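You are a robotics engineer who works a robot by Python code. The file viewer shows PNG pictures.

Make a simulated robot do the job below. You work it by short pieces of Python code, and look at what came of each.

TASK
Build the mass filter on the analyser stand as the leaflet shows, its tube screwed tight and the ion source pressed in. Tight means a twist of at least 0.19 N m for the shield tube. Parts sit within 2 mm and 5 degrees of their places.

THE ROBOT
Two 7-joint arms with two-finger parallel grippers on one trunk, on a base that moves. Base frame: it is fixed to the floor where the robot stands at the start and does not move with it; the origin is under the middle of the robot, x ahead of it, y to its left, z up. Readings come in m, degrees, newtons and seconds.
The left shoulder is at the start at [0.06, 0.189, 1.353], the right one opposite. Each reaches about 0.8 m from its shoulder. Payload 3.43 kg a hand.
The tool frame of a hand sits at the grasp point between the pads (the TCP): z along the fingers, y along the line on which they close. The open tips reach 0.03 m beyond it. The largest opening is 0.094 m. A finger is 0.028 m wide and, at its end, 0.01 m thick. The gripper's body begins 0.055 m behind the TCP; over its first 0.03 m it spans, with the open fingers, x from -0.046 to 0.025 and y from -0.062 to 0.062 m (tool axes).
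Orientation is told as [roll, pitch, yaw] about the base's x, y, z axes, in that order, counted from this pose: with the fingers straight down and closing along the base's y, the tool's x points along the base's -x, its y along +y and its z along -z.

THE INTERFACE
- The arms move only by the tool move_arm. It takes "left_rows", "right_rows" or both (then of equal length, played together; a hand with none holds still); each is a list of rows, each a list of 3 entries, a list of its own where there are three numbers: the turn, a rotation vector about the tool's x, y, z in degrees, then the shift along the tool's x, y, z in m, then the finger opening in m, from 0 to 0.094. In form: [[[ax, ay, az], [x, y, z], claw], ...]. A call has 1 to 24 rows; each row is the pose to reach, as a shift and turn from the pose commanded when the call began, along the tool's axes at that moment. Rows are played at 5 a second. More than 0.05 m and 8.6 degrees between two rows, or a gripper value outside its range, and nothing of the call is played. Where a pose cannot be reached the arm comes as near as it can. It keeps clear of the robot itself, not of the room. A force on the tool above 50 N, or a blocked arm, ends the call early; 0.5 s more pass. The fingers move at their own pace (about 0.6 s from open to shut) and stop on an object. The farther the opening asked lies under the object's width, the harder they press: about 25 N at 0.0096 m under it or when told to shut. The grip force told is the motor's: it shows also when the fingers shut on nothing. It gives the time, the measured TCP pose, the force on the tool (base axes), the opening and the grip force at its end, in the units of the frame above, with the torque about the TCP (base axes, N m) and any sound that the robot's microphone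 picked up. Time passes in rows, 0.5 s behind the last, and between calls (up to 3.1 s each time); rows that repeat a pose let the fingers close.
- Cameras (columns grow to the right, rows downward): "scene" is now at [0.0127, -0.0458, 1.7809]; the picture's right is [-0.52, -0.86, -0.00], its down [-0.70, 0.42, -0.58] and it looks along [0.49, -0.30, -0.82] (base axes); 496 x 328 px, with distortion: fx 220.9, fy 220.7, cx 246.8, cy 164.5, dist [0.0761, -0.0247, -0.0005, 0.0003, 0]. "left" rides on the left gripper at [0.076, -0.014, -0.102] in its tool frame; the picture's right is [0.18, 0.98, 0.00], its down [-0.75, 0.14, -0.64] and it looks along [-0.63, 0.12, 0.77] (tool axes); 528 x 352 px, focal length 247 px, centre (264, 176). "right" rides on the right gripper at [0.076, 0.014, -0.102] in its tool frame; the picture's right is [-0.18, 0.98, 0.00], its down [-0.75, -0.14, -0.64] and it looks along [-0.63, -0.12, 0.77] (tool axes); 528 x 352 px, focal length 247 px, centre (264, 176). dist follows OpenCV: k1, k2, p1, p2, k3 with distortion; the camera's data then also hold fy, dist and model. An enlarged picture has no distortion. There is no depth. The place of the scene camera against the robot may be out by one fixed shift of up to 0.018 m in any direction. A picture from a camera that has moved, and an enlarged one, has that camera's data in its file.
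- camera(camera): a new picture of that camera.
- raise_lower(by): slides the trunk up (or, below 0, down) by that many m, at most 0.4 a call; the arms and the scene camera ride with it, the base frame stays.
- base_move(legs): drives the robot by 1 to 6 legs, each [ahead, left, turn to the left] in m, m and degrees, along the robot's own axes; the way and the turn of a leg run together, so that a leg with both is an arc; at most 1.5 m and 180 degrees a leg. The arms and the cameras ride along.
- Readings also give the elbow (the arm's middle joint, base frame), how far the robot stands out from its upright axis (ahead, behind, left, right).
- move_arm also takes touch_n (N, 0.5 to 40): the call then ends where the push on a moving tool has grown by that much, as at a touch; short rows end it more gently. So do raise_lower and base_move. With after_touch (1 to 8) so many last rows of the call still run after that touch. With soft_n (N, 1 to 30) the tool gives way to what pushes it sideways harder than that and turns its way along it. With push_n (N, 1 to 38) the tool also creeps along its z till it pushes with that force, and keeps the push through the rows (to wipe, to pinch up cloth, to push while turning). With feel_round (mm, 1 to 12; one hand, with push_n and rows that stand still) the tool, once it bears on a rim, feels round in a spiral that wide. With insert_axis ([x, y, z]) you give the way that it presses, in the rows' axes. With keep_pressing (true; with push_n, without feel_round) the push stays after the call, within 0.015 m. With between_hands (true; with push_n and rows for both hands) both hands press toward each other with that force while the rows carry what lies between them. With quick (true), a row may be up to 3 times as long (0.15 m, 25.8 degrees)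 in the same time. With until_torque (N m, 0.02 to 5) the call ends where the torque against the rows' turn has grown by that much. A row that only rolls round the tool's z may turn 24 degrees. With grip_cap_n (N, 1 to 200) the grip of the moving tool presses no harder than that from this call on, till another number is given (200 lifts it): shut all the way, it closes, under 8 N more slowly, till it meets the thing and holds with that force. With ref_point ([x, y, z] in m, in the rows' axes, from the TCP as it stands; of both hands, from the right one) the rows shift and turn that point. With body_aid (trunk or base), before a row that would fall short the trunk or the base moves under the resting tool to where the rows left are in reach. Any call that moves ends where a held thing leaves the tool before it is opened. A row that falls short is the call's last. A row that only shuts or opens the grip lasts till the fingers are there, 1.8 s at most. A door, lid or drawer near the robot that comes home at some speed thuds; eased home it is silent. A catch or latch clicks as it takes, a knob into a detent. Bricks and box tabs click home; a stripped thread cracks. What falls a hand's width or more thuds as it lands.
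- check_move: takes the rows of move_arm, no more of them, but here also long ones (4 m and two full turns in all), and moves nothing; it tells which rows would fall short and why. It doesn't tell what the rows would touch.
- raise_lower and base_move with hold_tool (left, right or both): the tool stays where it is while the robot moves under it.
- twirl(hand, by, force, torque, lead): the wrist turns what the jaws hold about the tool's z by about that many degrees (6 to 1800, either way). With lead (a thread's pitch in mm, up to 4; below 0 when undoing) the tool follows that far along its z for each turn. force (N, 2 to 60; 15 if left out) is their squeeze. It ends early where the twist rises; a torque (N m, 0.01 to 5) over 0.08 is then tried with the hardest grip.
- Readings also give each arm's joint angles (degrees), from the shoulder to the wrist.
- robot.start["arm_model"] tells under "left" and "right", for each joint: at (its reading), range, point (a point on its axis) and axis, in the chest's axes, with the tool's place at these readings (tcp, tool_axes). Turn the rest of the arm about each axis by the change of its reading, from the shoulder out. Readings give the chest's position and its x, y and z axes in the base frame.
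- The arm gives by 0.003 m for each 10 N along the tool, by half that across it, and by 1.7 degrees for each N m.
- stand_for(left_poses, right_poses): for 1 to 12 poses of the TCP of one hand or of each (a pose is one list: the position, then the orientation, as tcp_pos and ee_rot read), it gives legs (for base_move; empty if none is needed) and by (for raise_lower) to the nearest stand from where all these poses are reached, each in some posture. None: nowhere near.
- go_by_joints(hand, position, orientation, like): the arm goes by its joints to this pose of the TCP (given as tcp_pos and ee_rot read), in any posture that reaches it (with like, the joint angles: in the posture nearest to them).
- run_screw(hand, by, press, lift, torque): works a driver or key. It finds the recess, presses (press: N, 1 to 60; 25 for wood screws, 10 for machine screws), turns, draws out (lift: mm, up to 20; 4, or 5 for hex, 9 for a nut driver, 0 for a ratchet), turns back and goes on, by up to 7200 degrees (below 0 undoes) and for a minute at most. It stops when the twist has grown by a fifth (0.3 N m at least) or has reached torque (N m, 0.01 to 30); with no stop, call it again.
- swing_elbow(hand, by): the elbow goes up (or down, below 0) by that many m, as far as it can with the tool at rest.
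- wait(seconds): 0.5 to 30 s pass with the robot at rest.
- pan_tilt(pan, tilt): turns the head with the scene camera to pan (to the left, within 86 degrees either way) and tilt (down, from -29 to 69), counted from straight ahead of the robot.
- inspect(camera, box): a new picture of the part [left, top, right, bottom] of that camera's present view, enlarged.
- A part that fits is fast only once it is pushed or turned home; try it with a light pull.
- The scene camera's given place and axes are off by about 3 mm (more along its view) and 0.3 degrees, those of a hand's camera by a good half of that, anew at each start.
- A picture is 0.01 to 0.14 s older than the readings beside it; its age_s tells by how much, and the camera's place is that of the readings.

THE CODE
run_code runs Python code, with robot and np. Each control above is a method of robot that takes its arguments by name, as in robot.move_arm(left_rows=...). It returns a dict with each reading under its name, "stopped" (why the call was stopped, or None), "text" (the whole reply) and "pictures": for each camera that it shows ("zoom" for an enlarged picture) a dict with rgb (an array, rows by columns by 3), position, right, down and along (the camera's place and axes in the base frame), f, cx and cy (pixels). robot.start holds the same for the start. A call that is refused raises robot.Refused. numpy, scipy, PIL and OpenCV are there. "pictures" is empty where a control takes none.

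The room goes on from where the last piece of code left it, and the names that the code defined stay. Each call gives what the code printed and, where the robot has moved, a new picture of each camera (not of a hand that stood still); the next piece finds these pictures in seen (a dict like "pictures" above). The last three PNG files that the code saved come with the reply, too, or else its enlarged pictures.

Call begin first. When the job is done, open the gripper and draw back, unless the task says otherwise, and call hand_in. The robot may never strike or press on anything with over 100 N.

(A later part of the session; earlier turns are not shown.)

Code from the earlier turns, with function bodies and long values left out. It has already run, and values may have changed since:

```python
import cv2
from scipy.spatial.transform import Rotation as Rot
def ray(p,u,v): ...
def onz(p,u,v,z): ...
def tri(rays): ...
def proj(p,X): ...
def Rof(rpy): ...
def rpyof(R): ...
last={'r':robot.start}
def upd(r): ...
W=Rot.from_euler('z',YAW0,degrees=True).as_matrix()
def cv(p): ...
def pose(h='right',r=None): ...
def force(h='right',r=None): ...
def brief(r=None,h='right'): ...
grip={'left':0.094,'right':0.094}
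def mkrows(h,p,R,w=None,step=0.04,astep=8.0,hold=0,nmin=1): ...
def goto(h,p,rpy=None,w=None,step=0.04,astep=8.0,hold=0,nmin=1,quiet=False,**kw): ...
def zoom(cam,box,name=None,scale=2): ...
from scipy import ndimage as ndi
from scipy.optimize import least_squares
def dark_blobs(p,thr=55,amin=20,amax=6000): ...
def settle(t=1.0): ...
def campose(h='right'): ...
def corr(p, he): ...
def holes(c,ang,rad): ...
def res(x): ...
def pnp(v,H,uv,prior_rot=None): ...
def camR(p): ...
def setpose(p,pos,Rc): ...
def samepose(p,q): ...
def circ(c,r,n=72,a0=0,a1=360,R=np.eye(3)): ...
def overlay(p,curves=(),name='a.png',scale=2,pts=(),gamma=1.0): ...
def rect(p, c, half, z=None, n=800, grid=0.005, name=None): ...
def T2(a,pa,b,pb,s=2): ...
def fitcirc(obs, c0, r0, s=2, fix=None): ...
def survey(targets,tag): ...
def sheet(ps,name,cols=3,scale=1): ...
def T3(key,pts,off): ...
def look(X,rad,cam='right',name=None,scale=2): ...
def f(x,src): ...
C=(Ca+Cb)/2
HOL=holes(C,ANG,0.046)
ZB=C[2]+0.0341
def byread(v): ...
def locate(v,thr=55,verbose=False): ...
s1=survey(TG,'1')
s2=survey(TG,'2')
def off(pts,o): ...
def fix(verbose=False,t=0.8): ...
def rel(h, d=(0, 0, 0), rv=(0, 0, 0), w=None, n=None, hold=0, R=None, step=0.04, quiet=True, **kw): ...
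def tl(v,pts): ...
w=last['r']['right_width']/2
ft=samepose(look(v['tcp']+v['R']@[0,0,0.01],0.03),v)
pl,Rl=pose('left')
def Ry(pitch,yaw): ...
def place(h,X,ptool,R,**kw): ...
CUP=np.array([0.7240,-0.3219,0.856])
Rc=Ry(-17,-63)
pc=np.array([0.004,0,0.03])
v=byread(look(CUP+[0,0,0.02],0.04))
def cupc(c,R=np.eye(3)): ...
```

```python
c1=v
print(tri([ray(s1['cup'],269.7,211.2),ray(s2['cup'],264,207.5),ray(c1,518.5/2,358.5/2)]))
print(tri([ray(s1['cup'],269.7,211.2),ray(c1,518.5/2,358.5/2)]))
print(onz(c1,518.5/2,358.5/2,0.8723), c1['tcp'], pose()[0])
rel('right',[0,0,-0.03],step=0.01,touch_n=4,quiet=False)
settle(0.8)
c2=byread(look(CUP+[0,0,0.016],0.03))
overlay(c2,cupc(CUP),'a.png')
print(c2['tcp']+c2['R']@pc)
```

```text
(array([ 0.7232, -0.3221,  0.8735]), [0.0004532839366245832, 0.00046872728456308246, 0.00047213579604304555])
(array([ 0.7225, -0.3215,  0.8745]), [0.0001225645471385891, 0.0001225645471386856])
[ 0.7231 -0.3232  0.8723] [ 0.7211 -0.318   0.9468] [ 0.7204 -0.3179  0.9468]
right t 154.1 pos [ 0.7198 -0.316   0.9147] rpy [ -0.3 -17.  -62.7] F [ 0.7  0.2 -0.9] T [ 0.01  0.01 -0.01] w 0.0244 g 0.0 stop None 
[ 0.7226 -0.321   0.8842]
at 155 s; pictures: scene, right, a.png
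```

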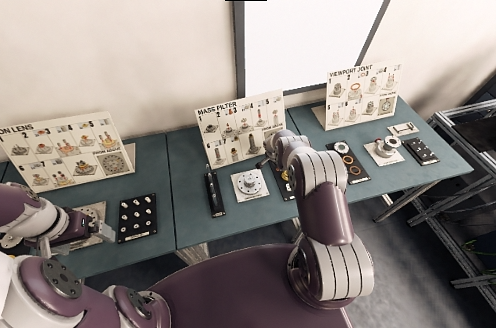

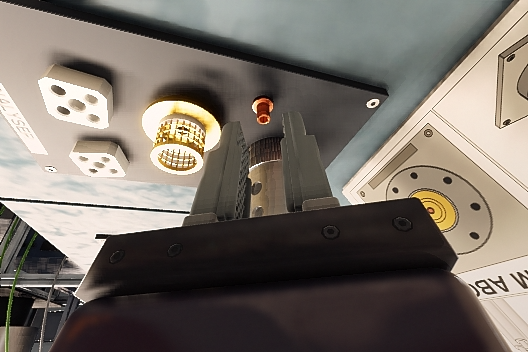

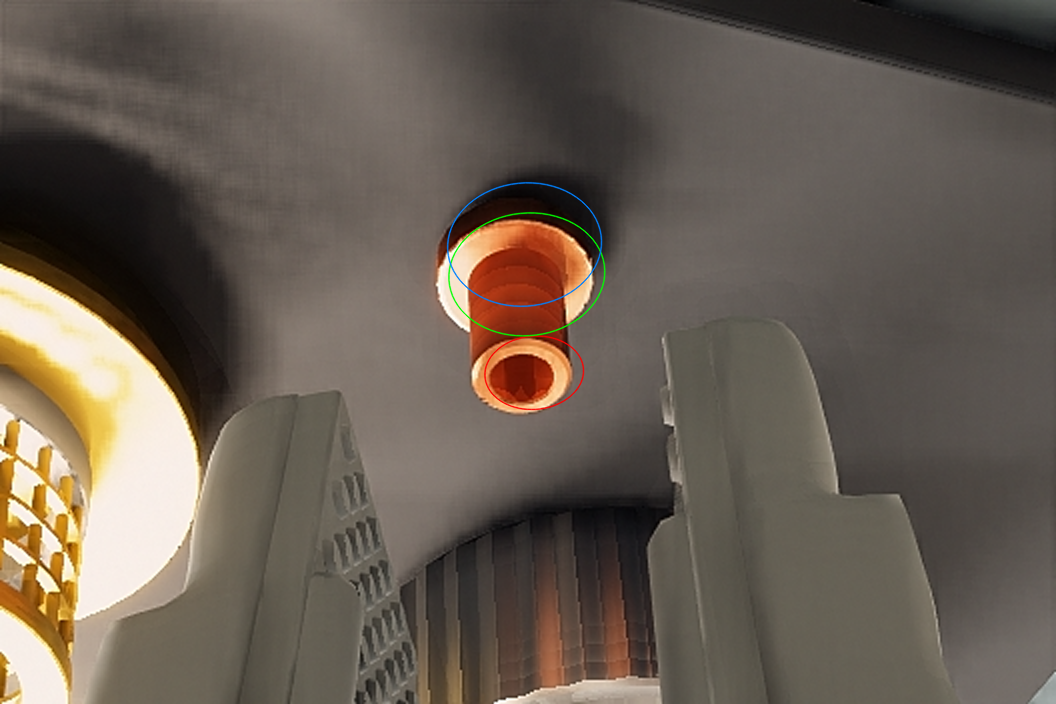

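```python
CUP=np.array([0.7230,-0.3222,0.8575])
def cupc(c,R=np.eye(3)): 
    c=np.asarray(c); z=R[:,2]
    return [circ(c+z*0.0152,0.00425,R=R),circ(c+z*0.003,0.007,R=R),circ(c,0.007,R=R)]
rel('right',[0.0003,-0.0008,-0.0180],step=0.005,touch_n=4,quiet=False)
settle(0.8)
c3=byread(look(CUP+[0,0,0.01],0.025))
w=last['r']['right_width']/2
overlay(c3,cupc(CUP)+[tl(c3,[[-.014,s*w,0.03],[.014,s*w,0.03]]) for s in (1,-1)]+[tl(c3,[[.004,-w,0.03],[.004,w,0.03]])],'a.png')
print(c3['tcp']+c3['R']@pc)
```

```text
right t 156.1 pos [ 0.7205 -0.3176  0.8974] rpy [ -0.2 -17.  -62.7] F [0.6 0.1 0.1] T [ 0.02 -0.    0.01] w 0.0244 g 0.0 stop None 
[ 0.7236 -0.3221  0.8672]
at 157 s; pictures: scene, right, a.png
```

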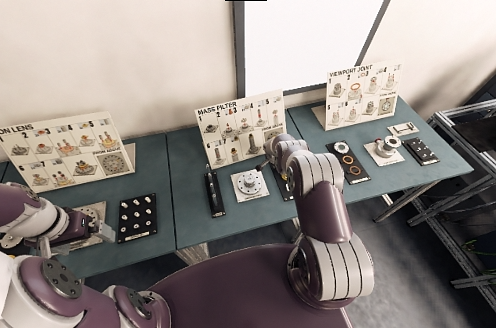

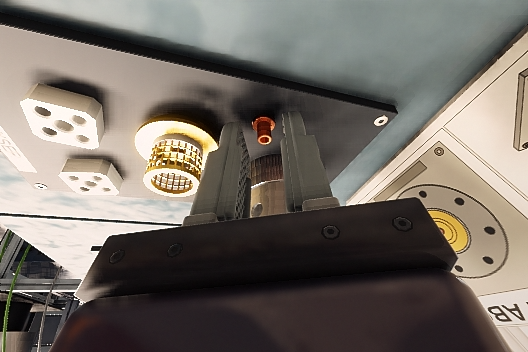

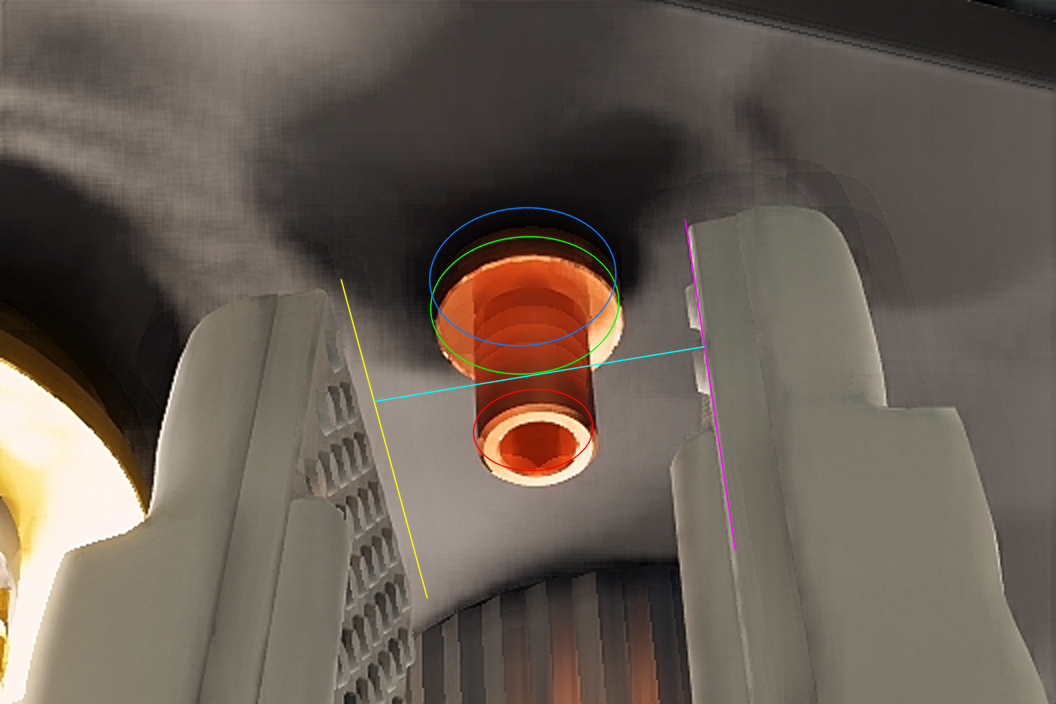

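```python
rel('right',w=0.0,hold=6,grip_cap_n=14,quiet=False)
c4=byread(look(CUP+[0,0,0.01],0.025))
rel('right',[0,0,0.03],step=0.01,quiet=False)
rel('right',[-0.005,0.01,0.10],step=0.025,quiet=False)
p,R=pose()
c5=byread(look(p+R@[0.004,0,0.03],0.025))
sheet([c4,c5],'a.png',cols=2,scale=1.5)
```

```text
right t 159.3 pos [ 0.7205 -0.3181  0.8977] rpy [ -0.5 -16.9 -62.8] F [-0.6 -0.3  0. ] T [ 0.02  0.01 -0.02] w 0.0079 g 15.9 stop None 
right t 160.4 pos [ 0.721  -0.3167  0.9276] rpy [ -0.2 -17.  -62.8] F [-0.7  0.2 -0.2] T [-0.02  0.02 -0.01] w 0.0079 g 15.7 stop None 
right t 161.9 pos [ 0.7179 -0.3075  1.0268] rpy [ -0.4 -16.9 -62.8] F [ 0.1 -0.4  0.4] T [ 0.   -0.01  0.03] w 0.0079 g 15.9 stop None
at 162 s; pictures: scene, right, a.png
```

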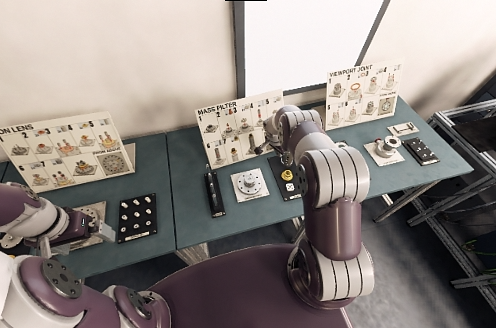

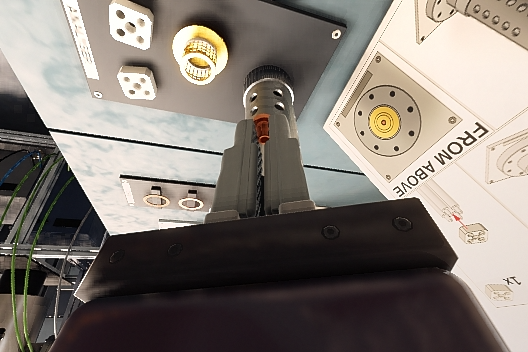

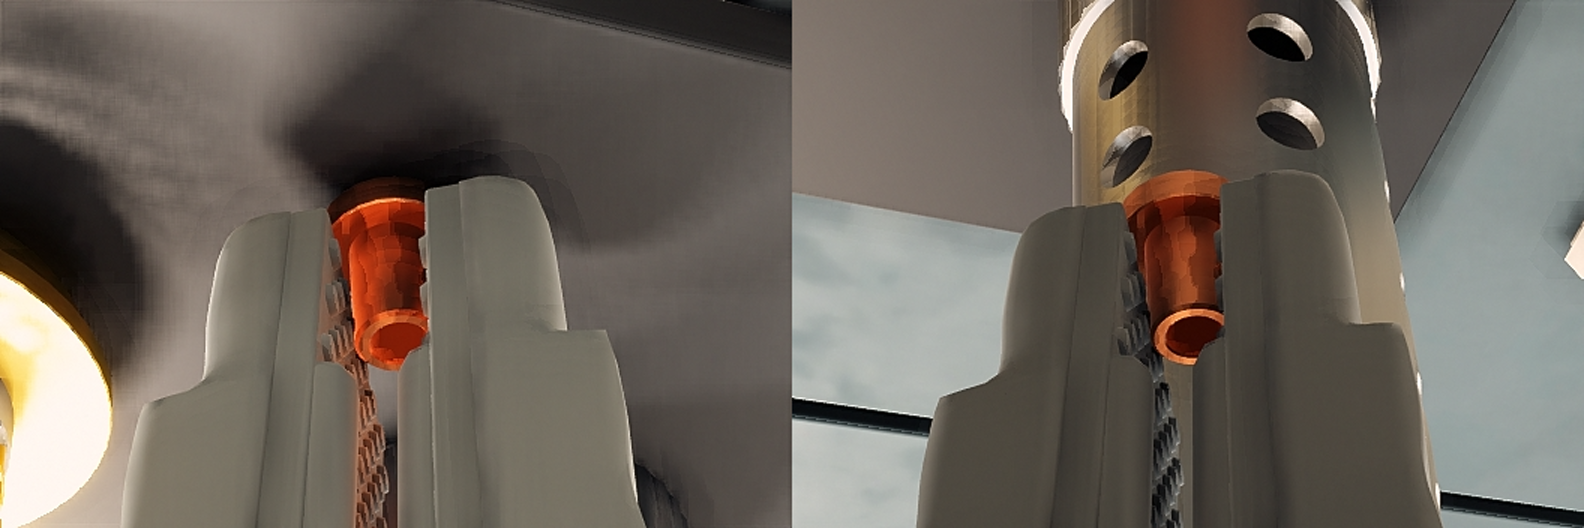

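```python
Rc=Ry(-17,-90)
place('right',[0.70,-0.24,1.02],pc,Ry(-17,-75),quiet=True)
place('right',[C[0],C[1],ZB+0.05],pc,Rc)
RL=Ry(-32,-32)
camL=np.array([0.405,-0.036,1.014]); PL=camL-RL@np.array([0.076,-0.014,-0.102]); print(PL, RL@np.array([-0.631,0.118,0.7665]))
rows=mkrows('left',PL+[-0.03,0.05,0.1],RL)
print(robot.check_move(left_rows=rows)['text'])
print(robot.check_move(left_rows=mkrows('left',PL,RL))['text'])
```

```text
right t 164.3 pos [ 0.6814 -0.1558  0.9912] rpy [ -0.4 -16.9 -89.9] F [ 0.  -0.3 -1. ] T [-0.02 -0.04 -0.01] w 0.0079 g 15.9 stop None 
[ 0.5129 -0.0869  0.9678] [ 0.8608 -0.3987 -0.3156]
left hand would fall short: row 7, 8, 9, 10 (row 7: joint 2, 5 at its end (1 is at the shoulder); short by 0.012 m and 2.0 degrees; another posture of the arm reaches the last pose; with body_aid the robot looks for a place from which the rows are in reach)
left hand would fall short: row 8, 9, 10, 11, 12, 13 (row 8: joint 2, 5 at its end (1 is at the shoulder); short by 0.008 m and 1.0 degrees; another posture of the arm reaches the last pose; with body_aid the robot looks for a place from which the rows are in reach)
at 164 s; pictures: scene, right
```

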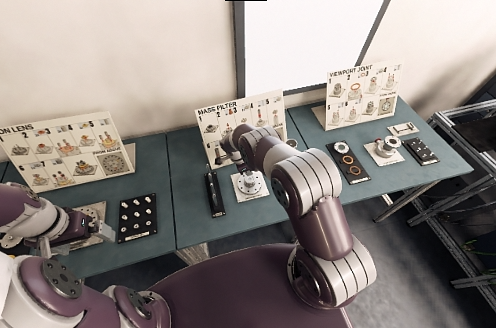

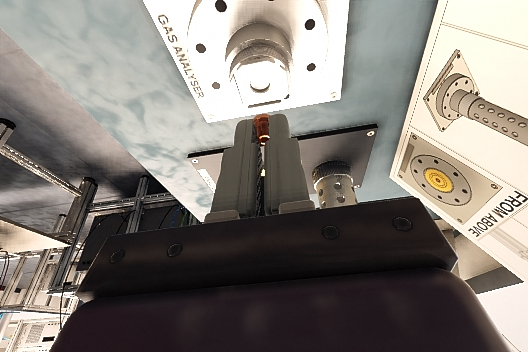

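```python
print(last['r']['left_joint angles'])
def gbj(h,p,R,like=None):
    kw=dict(hand=h,position=list(map(float,W@np.asarray(p))),orientation=list(map(float,rpyof(W@R))))
    if like is not None: kw['like']=like
    r=upd(robot.go_by_joints(**kw)); brief(r,h); print(r[h+'_joint angles']); return r
gbj('left',[0.50,0.19,1.17],Ry(-40,0),like=[0,10,15,125,0,-20,0])
print(robot.check_move(left_rows=mkrows('left',PL+[-0.01,0.02,0.1],RL))['text'])
print(robot.check_move(left_rows=mkrows('left',PL,RL))['text'])
```

```text
[31.4, 11.2, 2.9, 139.1, 0.2, 26.6, -31.6]
left t 166.2 pos [0.5006 0.1905 1.1691] rpy [  0.1 -40.    0.1] F [0.6 0.1 0.5] T [-0.02 -0.02 -0.01] w 0.0935 g 0.0 stop None 
[0.7, 2.7, 36.2, 147.9, -0.3, -46.9, -0.2]
every row is in reach
every row is in reach
at 166 s; pictures: scene, left
```

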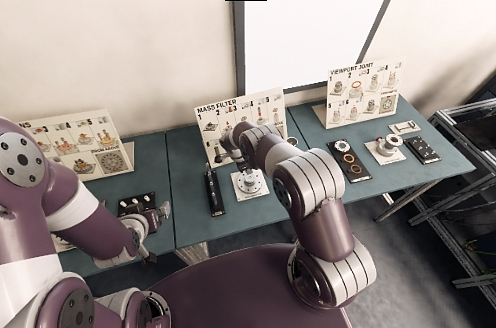

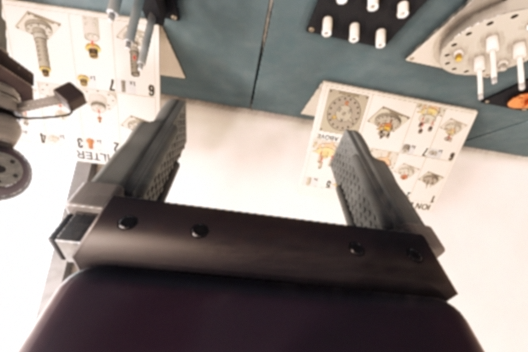

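```python
goto('left',PL+[-0.01,0.02,0.1],RL)
goto('left',PL,RL,step=0.025)
print(last['r']['left_joint angles'],last['r']['left_elbow'])
settle(1)
l1=look(C+[0,0,0.04],0.06,'left','a.png')
```

```text
left t 168.2 pos [ 0.501  -0.0683  1.0688] rpy [ -0.3 -31.8 -32. ] F [-0.1  0.2  0.5] T [-0.04  0.05 -0.04] w 0.0935 g 0.1 stop None 
left t 170.3 pos [ 0.5134 -0.0866  0.9685] rpy [  0.  -32.2 -31.9] F [0.5 0.7 0. ] T [0.02 0.02 0.  ] w 0.0935 g 0.1 stop None 
[-48.7, 47.8, 38.3, 99.2, 14.7, -37.5, 2.6] [0.3805, -0.1699, 1.4141]
at 171 s; pictures: scene, left, a.png
```

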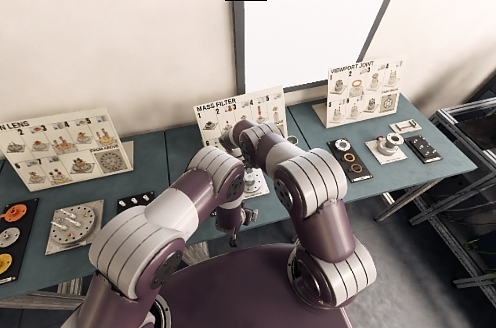

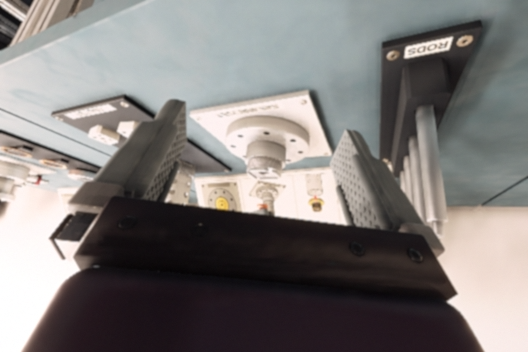

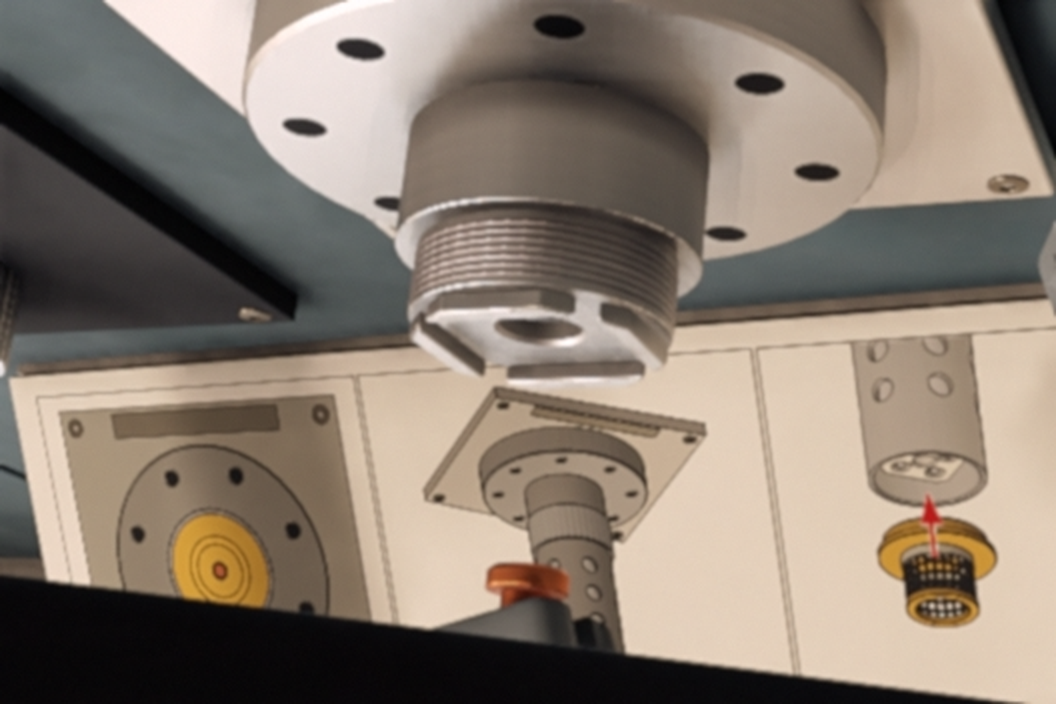

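```python
def blobs_at(p,Xs,rad=0.0042):
    g=p['rgb'].astype(float).mean(2); out=[]
    for X in Xs:
        uv=proj(p,circ(X,rad*1.7,36)); 
        if uv[:,0].min()<2 or uv[:,1].min()<2 or uv[:,0].max()>g.shape[1]-2 or uv[:,1].max()>g.shape[0]-2: out.append(None); continue
        M=np.zeros(g.shape,np.uint8); cv2.fillPoly(M,[np.round((uv-0.5)*16).astype(np.int32)],1,shift=4); M=ndi.binary_dilation(M>0,iterations=2)
        ring=M&~ndi.binary_erosion(M,iterations=2); bg=np.median(g[ring]); fg=np.percentile(g[M],3)
        if fg>0.55*bg or np.percentile(g[ring],5)<0.62*bg: out.append(None); continue
        t=(bg+fg)/2; w=np.clip((t-g)/(bg-fg)*3+0.5,0,1)*M
        yy,xx=np.nonzero(M); ww=w[M]
        ex=cv2.contourArea(proj(p,circ(X,rad,72)).astype(np.float32))
        out.append(((xx*ww).sum()/ww.sum()+0.5,(yy*ww).sum()/ww.sum()+0.5,ww.sum()/ex))
    return out
def locL(verbose=True):
    p=look(C,0.05,'left'); b=dark_blobs(p,thr=85)
    uv=proj(p,HOL); ids=[int(np.argmin(np.linalg.norm(uv-bb[:2],axis=1))) for bb in b]
    ok=[np.linalg.norm(uv[i]-bb[:2])<25 for i,bb in zip(ids,b)]
    sh=np.median((b[:,:2]-uv[ids])[ok],axis=0); q=dict(p); z=(C-p['position'])@p['along']
    q['position']=p['position']-(sh[0]*p['right']+sh[1]*p['down'])*z/p['f']
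    for it in range(2):
        bl=blobs_at(q,HOL); md=np.median([x[2] for x in bl if x]); ids=[i for i,x in enumerate(bl) if x and abs(x[2]/md-1)<0.12]
        x,e=pnp(p,HOL[ids],np.array([bl[i][:2] for i in ids]),prior_rot=0.12); q=corr(p,x)
    if verbose: print('left n',len(ids),'shift',np.round(x[:3]*1000,2),'rot',np.round(np.degrees(x[3:]),2),'err',round(e,3))
    return q
def side(q,X,rad):
    p=look(X,rad,'left')
    for k in ('position','right','down','along'): p[k]=q[k]
    return p
rel('right',[0,0,-0.033],step=0.01,touch_n=4)
v=fix(True); ql=locL()
a=samepose(look([C[0],C[1],ZB+0.012],0.022),v); b=side(ql,[C[0],C[1],ZB+0.012],0.022)
pk=circ([C[0],C[1],ZB],0.00815)
cup0=v['tcp']+v['R']@pc-[0,0,0.009]
print(cup0-[C[0],C[1],ZB])
overlay(a,cupc(cup0)+[pk],'a.png'); overlay(b,cupc(cup0)+[pk],'b.png')
```

```text
locate n 5 shift [ 0.6  -0.09  0.35] rot [ 0.04 -0.01  0.02] err 0.011
left n 5 shift [-0.51 -2.   -2.05] rot [-0.1   0.11 -0.21] err 0.028
[0.0022 0.0032 0.0085]
at 174 s; pictures: scene, right, a.png, b.png
```

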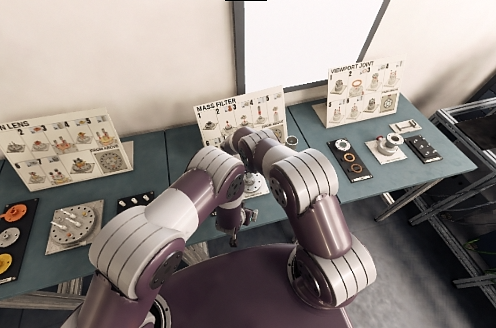

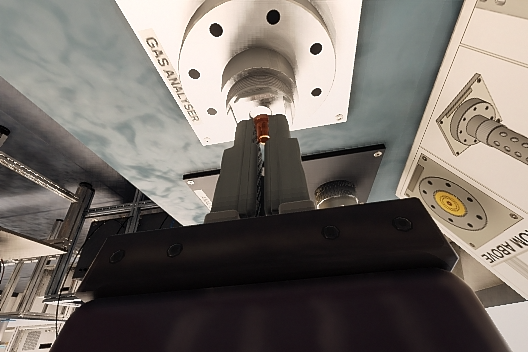

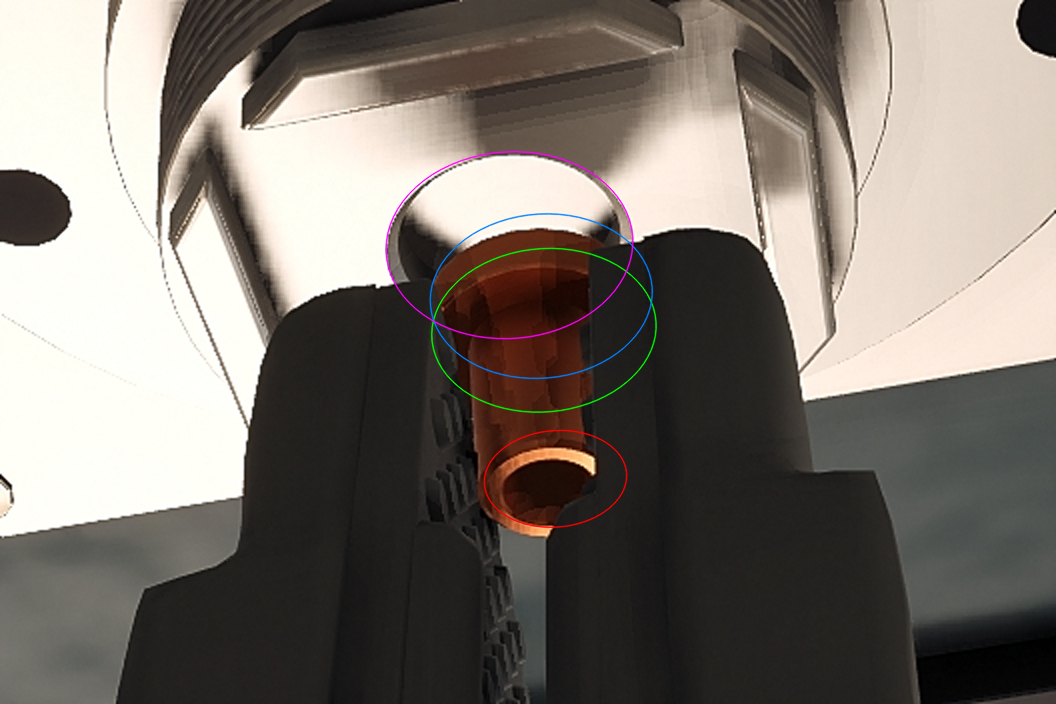

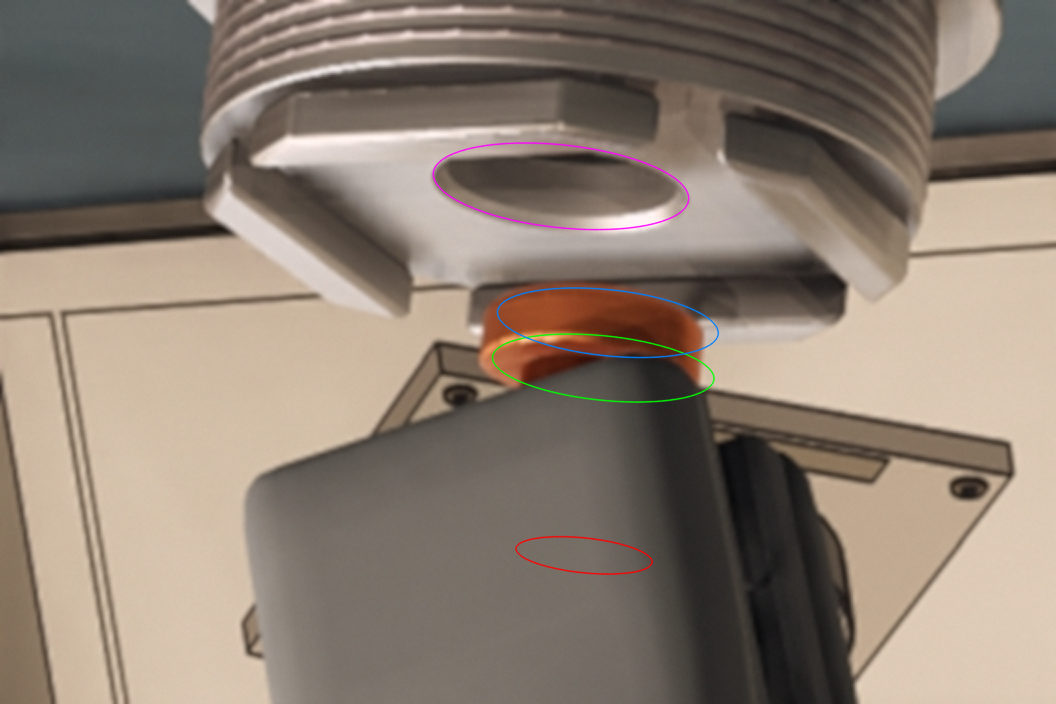

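```python
def dcurve(p,curve,uv):
    q=proj(p,curve); a=q[:-1]; d=q[1:]-a; t=np.clip(((uv-a)*d).sum(1)/((d*d).sum(1)+1e-12),0,1)
    e=uv-(a+t[:,None]*d); n=np.linalg.norm(e,axis=1); i=np.argmin(n)
    z=(curve[i]-p['position'])@p['along']
    return n[i]*np.sign(d[i,0]*e[i,1]-d[i,1]*e[i,0])*z/p['f']*1000
def fitpart(model,obs,x0,s=2,prior=None):
    # model(x)->curves ; obs: (pic, curve index, [(u,v)..])
    def f(x):
        cs=model(x); out=[dcurve(p,cs[k],np.array(uv,float)/s) for p,k,pts in obs for uv in pts]
        if prior is not None: out+=list((x-x0)/np.array(prior)*0.08)
        return np.array(out)
    q=least_squares(f,x0,x_scale=1e-3,diff_step=None); return q.x,np.round(q.fun,2)
def tilt(x): return Rot.from_rotvec([x[0],x[1],0]).as_matrix()
obs=[(a,0,[(545,448),(482,497),(535,536)]),(a,2,[(550,229),(470,250)]),(a,1,[(550,262),(450,303)]),(b,2,[(570,286),(485,313)]),(b,1,[(570,332),(480,360),(703,380)])]
x,e=fitpart(lambda x:cupc(x[:3],tilt(x[3:])),obs,np.r_[cup0,0,0],prior=[1,1,1,0.03,0.03]); print((x[:3]-[C[0],C[1],ZB])*1000,np.degrees(x[3:]),e)
pcup=v['R'].T@(x[:3]-v['tcp']); print(pcup)
def err(v,ptool,X): return np.asarray(X)-(v['tcp']+v['R']@ptool)
d=err(v,pcup,[C[0],C[1],ZB+0.003]); rel('right',d,n=3)
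v=fix(); print(err(v,pcup,[C[0],C[1],ZB])*1000)
```

```text
[2.3269 2.3375 8.4911] [ 0.9363 -1.7019] [-0.09  0.01 -0.12 -0.15 -0.03 -0.01  0.02  0.04  0.06  0.03  0.02  0.2   0.   -0.    0.    0.04 -0.08]
[0.0058 0.0001 0.0388]
[ 0.2595  0.0351 -3.3252]
at 176 s; pictures: scene, right, 255_zoom.png
```

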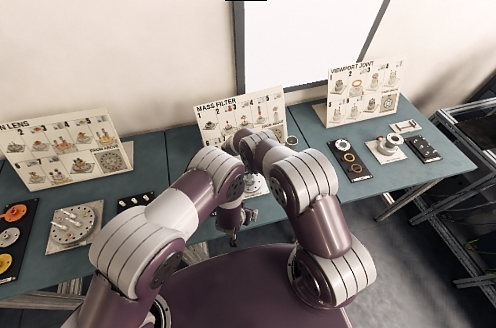

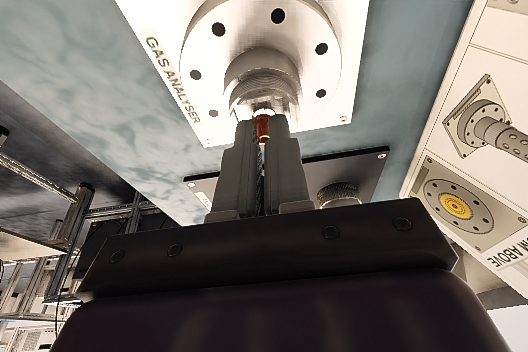

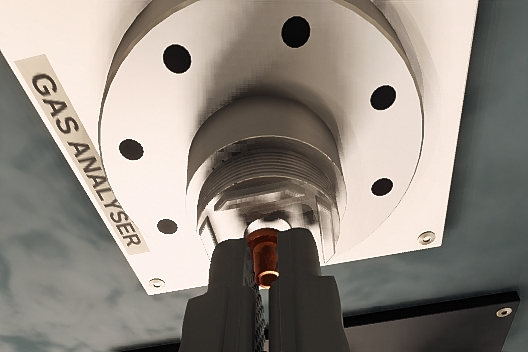

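```python
rel('right',[0.0002,0,-0.0058],n=6,touch_n=3,quiet=False)
v=fix(); print(err(v,pcup,[C[0],C[1],ZB])*1000); brief()
a=samepose(look([C[0],C[1],ZB+0.005],0.022),v); b=side(ql,[C[0],C[1],ZB+0.008],0.022)
sheet([a,b],'a.png',cols=2,scale=1.5)
```

```text
right t 177.6 pos [ 0.6821 -0.159   0.9452] rpy [  0.2 -16.9 -90. ] F [-0.7  0.5  0.4] T [ 0.07 -0.04 -0.01] w 0.0079 g 16.2 stop None 
[-0.4966  0.6407  2.5268]
right t 178.4 pos [ 0.6821 -0.159   0.9452] rpy [  0.2 -16.8 -90. ] F [0.7 0.5 0.6] T [ 0.01 -0.06 -0.01] w 0.0079 g 15.8 stop None
at 178 s; pictures: scene, right, a.png
```

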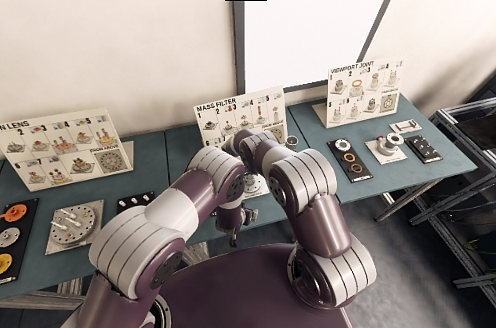

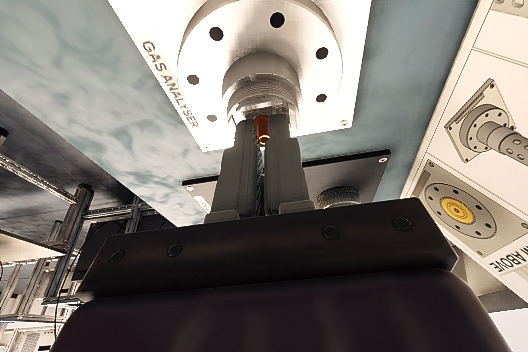

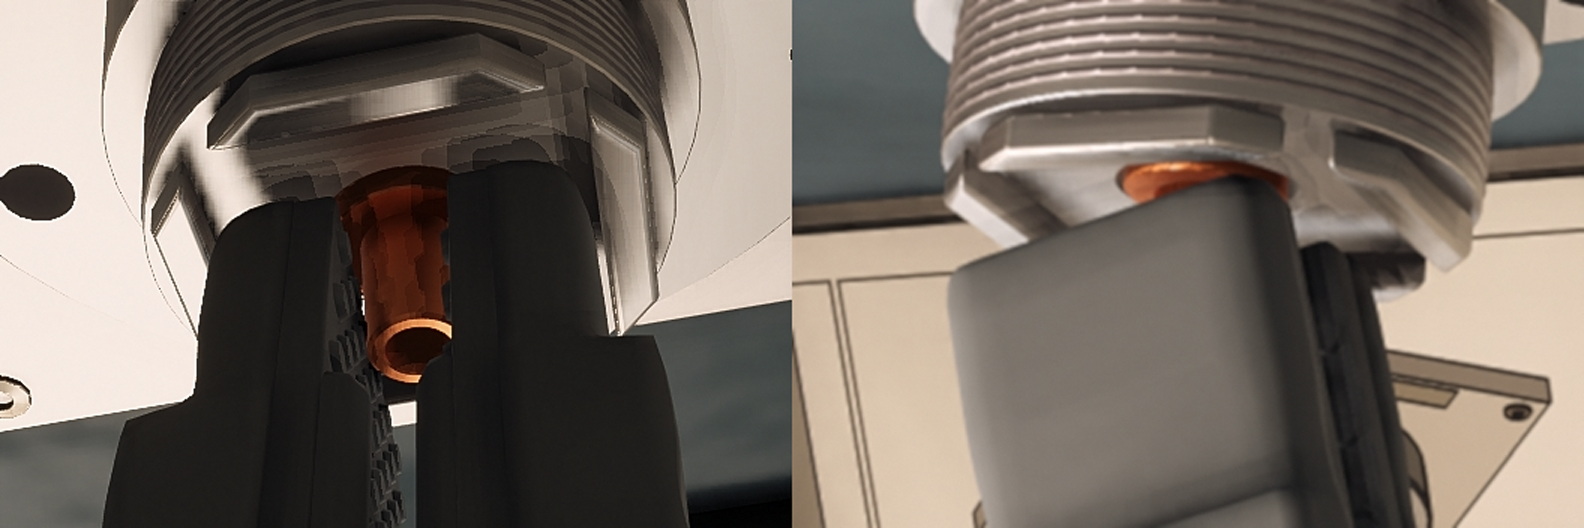

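```python
rel('right',w=0.012,hold=3,quiet=False)
rel('right',[0,0,0.015],n=3,quiet=False)
rel('right',[0,0,0.04],w=0.03,n=2)
goto('right',[0.67,-0.165,1.0],[0,0,0],w=0.05)
v=fix(True); ql=locL()
a=samepose(look([C[0],C[1],ZB+0.005],0.02),v); b=side(ql,[C[0],C[1],ZB+0.008],0.02)
cs=cupc([C[0],C[1],ZB-0.003])[:2]
overlay(a,cs,'a.png'); overlay(b,cs,'b.png')
```

```text
right t 179.6 pos [ 0.6817 -0.1587  0.9453] rpy [  0.1 -17.3 -90. ] F [ 1.3  0.3 -0.2] T [-0.01 -0.06  0.01] w 0.0116 g 0.0 stop None 
right t 180.6 pos [ 0.681  -0.1592  0.9615] rpy [  0.  -17.3 -90. ] F [ 0.5 -0.   0.5] T [-0.01  0.02  0.  ] w 0.0118 g 0.0 stop None 
right t 184.2 pos [ 0.6734 -0.1654  1.    ] rpy [ 0.2  0.3 -0.2] F [-0.1  0.4  0.2] T [-0.02 -0.02  0.02] w 0.05 g 0.1 stop None 
locate n 7 shift [-0.57 -0.38 -0.17] rot [-0.    0.02 -0.03] err 0.009
left n 5 shift [-1.81 -1.84 -2.1 ] rot [-0.07  0.12 -0.2 ] err 0.024
at 185 s; pictures: scene, right, a.png, b.png
```

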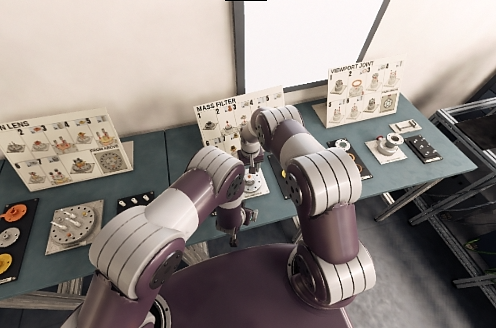

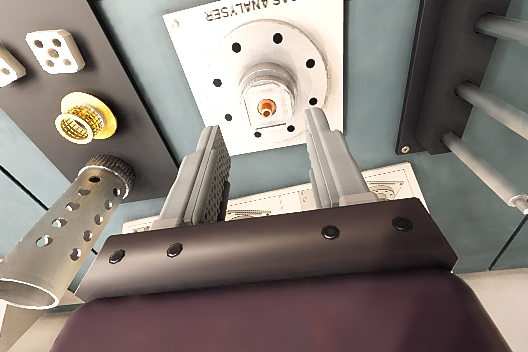

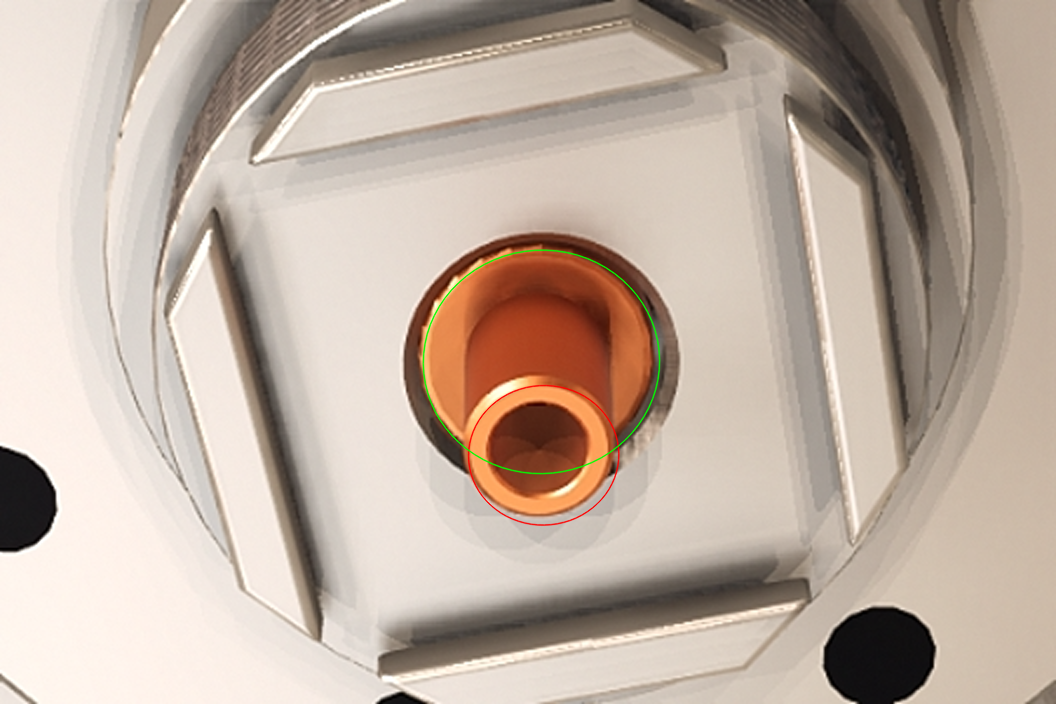

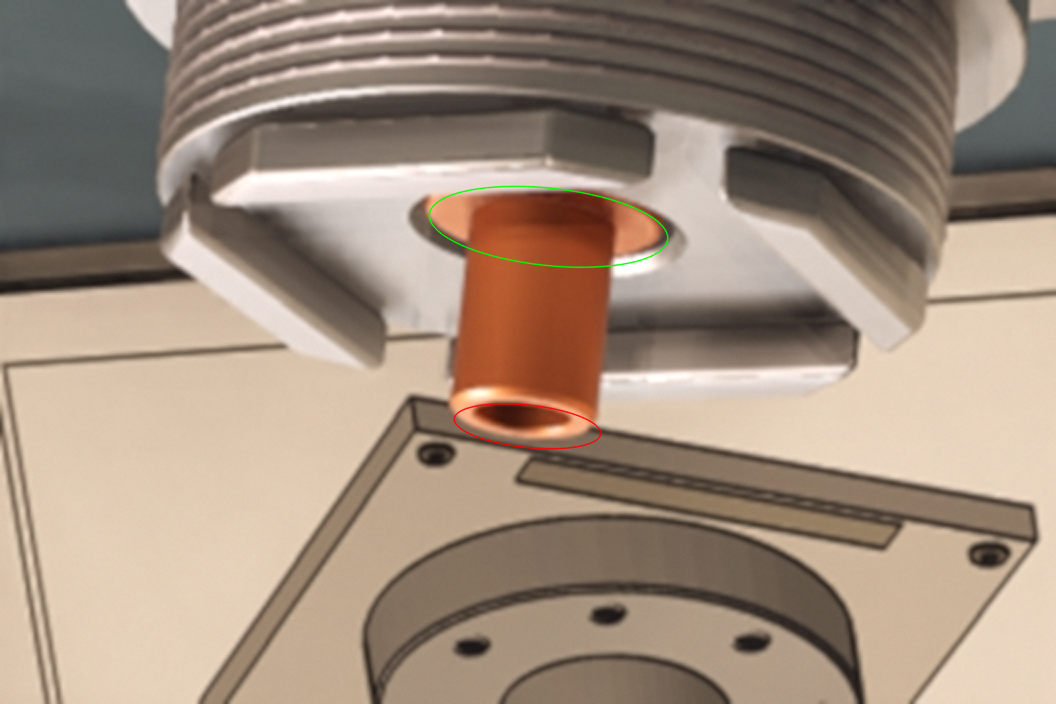

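```python
SPA=np.array([0.6138,-0.3424,0.868]); SPB=np.array([0.6124,-0.4056,0.868])
def Rz(a): return Rot.from_euler('z',a,degrees=True).as_matrix()
def spc(c,R,h=0.0075,rh=0.0043,rc=0.0054,hw=0.016,ch=0.004,th=0.012):
    # c: centre of the top face
    c=np.asarray(c); k=hw-ch
    o=np.array([[hw,k,0],[k,hw,0],[-k,hw,0],[-hw,k,0],[-hw,-k,0],[-k,-hw,0],[k,-hw,0],[hw,-k,0],[hw,k,0]])
    return [c+o@R.T,c+(o-[0,0,th])@R.T,circ(c,rc,R=R)]+[circ(c+R@[sx*h,sy*h,0],rh,R=R) for sx,sy in ((1,1),(-1,1),(-1,-1),(1,-1))]
goto('right',[0.64,-0.26,1.03],[0,0,-4],quiet=True)
goto('right',[SPA[0]+0.005,SPA[1],0.95],[0,0,-8.3])
settle(1)
pa=byread(look(SPA,0.024)); pb=byread(look(SPB,0.024))
overlay(pa,spc(SPA,Rz(-8.3)),'a.png'); overlay(pb,spc(SPB,Rz(11.1)),'b.png')
rect(pa,SPA,0.022,name='c.png',grid=0.0025)
```

```text
right t 187.1 pos [ 0.6188 -0.3394  0.9495] rpy [ 0.   0.  -8.3] F [-0.7  0.6  0.4] T [ 0.02 -0.03  0.01] w 0.05 g 0.0 stop None
at 188 s; pictures: scene, right, a.png, b.png, c.png
```

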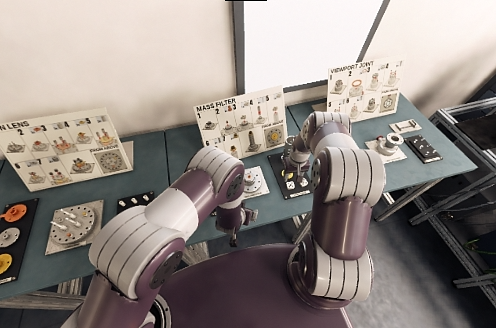

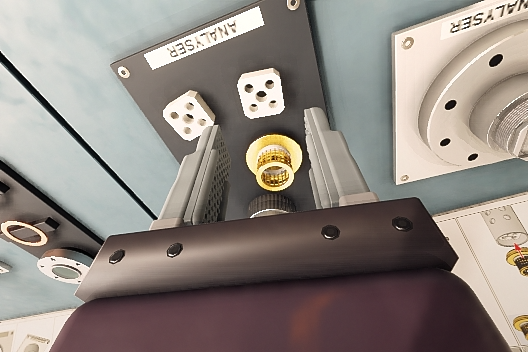

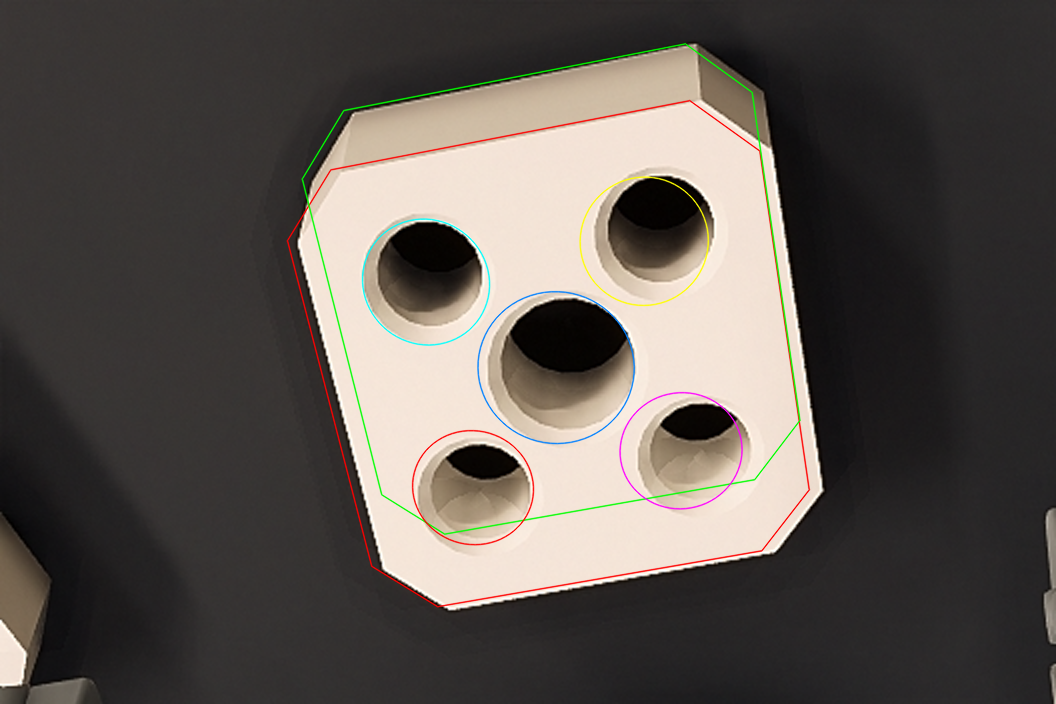

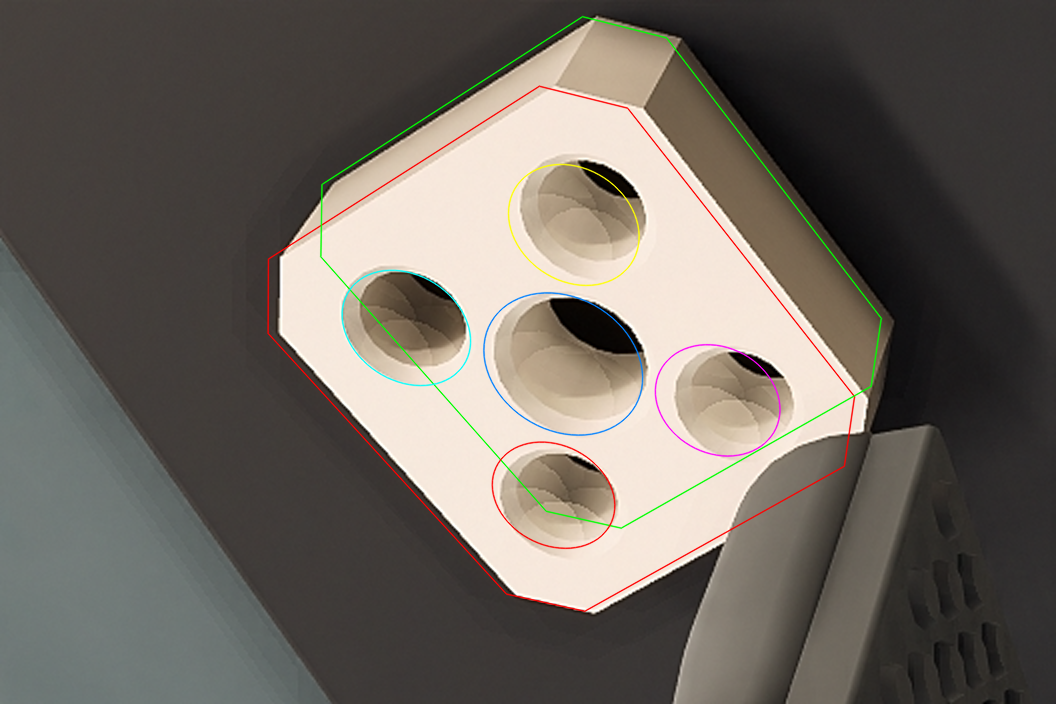

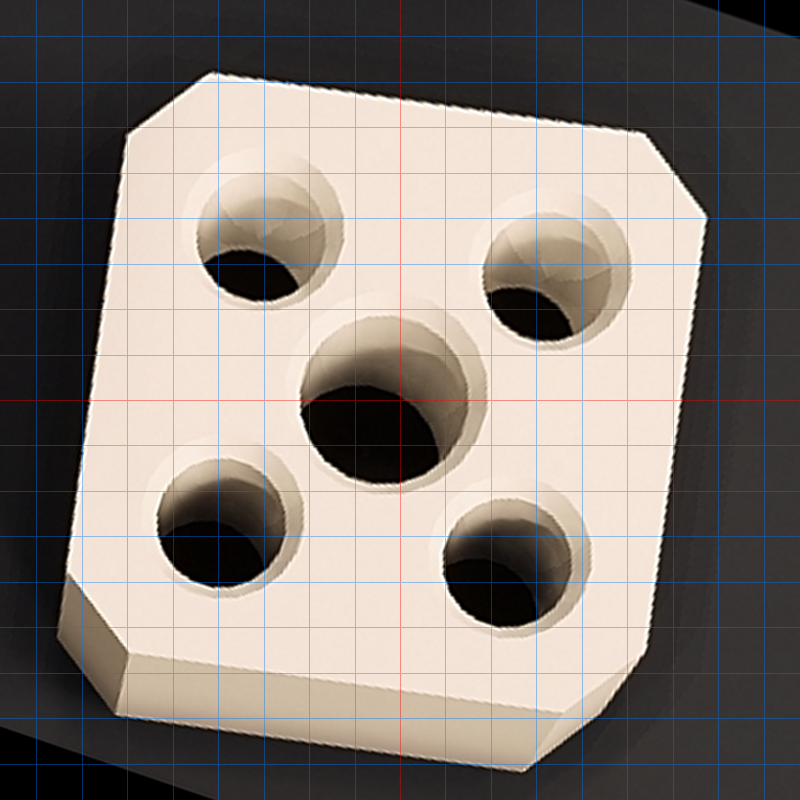

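```python
import functools
spc=functools.partial(spc,h=0.008,rh=0.00445,rc=0.0055)
SPA=np.array([0.6140,-0.3418,0.868])
d=np.array([SPA[0],SPA[1],0.91])-pa['tcp']; rel('right',d,step=0.015,w=0.046)
settle(0.8); pa=byread(look(SPA,0.035)); print(pa['tcp'])
d=np.array([SPA[0],SPA[1],0.8917])-pa['tcp']; rel('right',d,step=0.005,touch_n=4,quiet=False)
settle(0.8); pa=byread(look(SPA,0.035)); print(pa['tcp'])
w=last['r']['right_width']/2
overlay(pa,spc(SPA,Rz(-8.3))+[tl(pa,[[-.014,s*w,0.03],[.014,s*w,0.03]]) for s in (1,-1)],'a.png')
```

```text
[ 0.6132 -0.3416  0.9098]
right t 191.1 pos [ 0.6135 -0.3429  0.8915] rpy [-0.1  0.  -8.3] F [ 0.1  0.3 -0.4] T [ 0.01  0.04 -0.02] w 0.0456 g 0.1 stop None 
[ 0.6141 -0.343   0.8903]
at 192 s; pictures: scene, right, a.png
```

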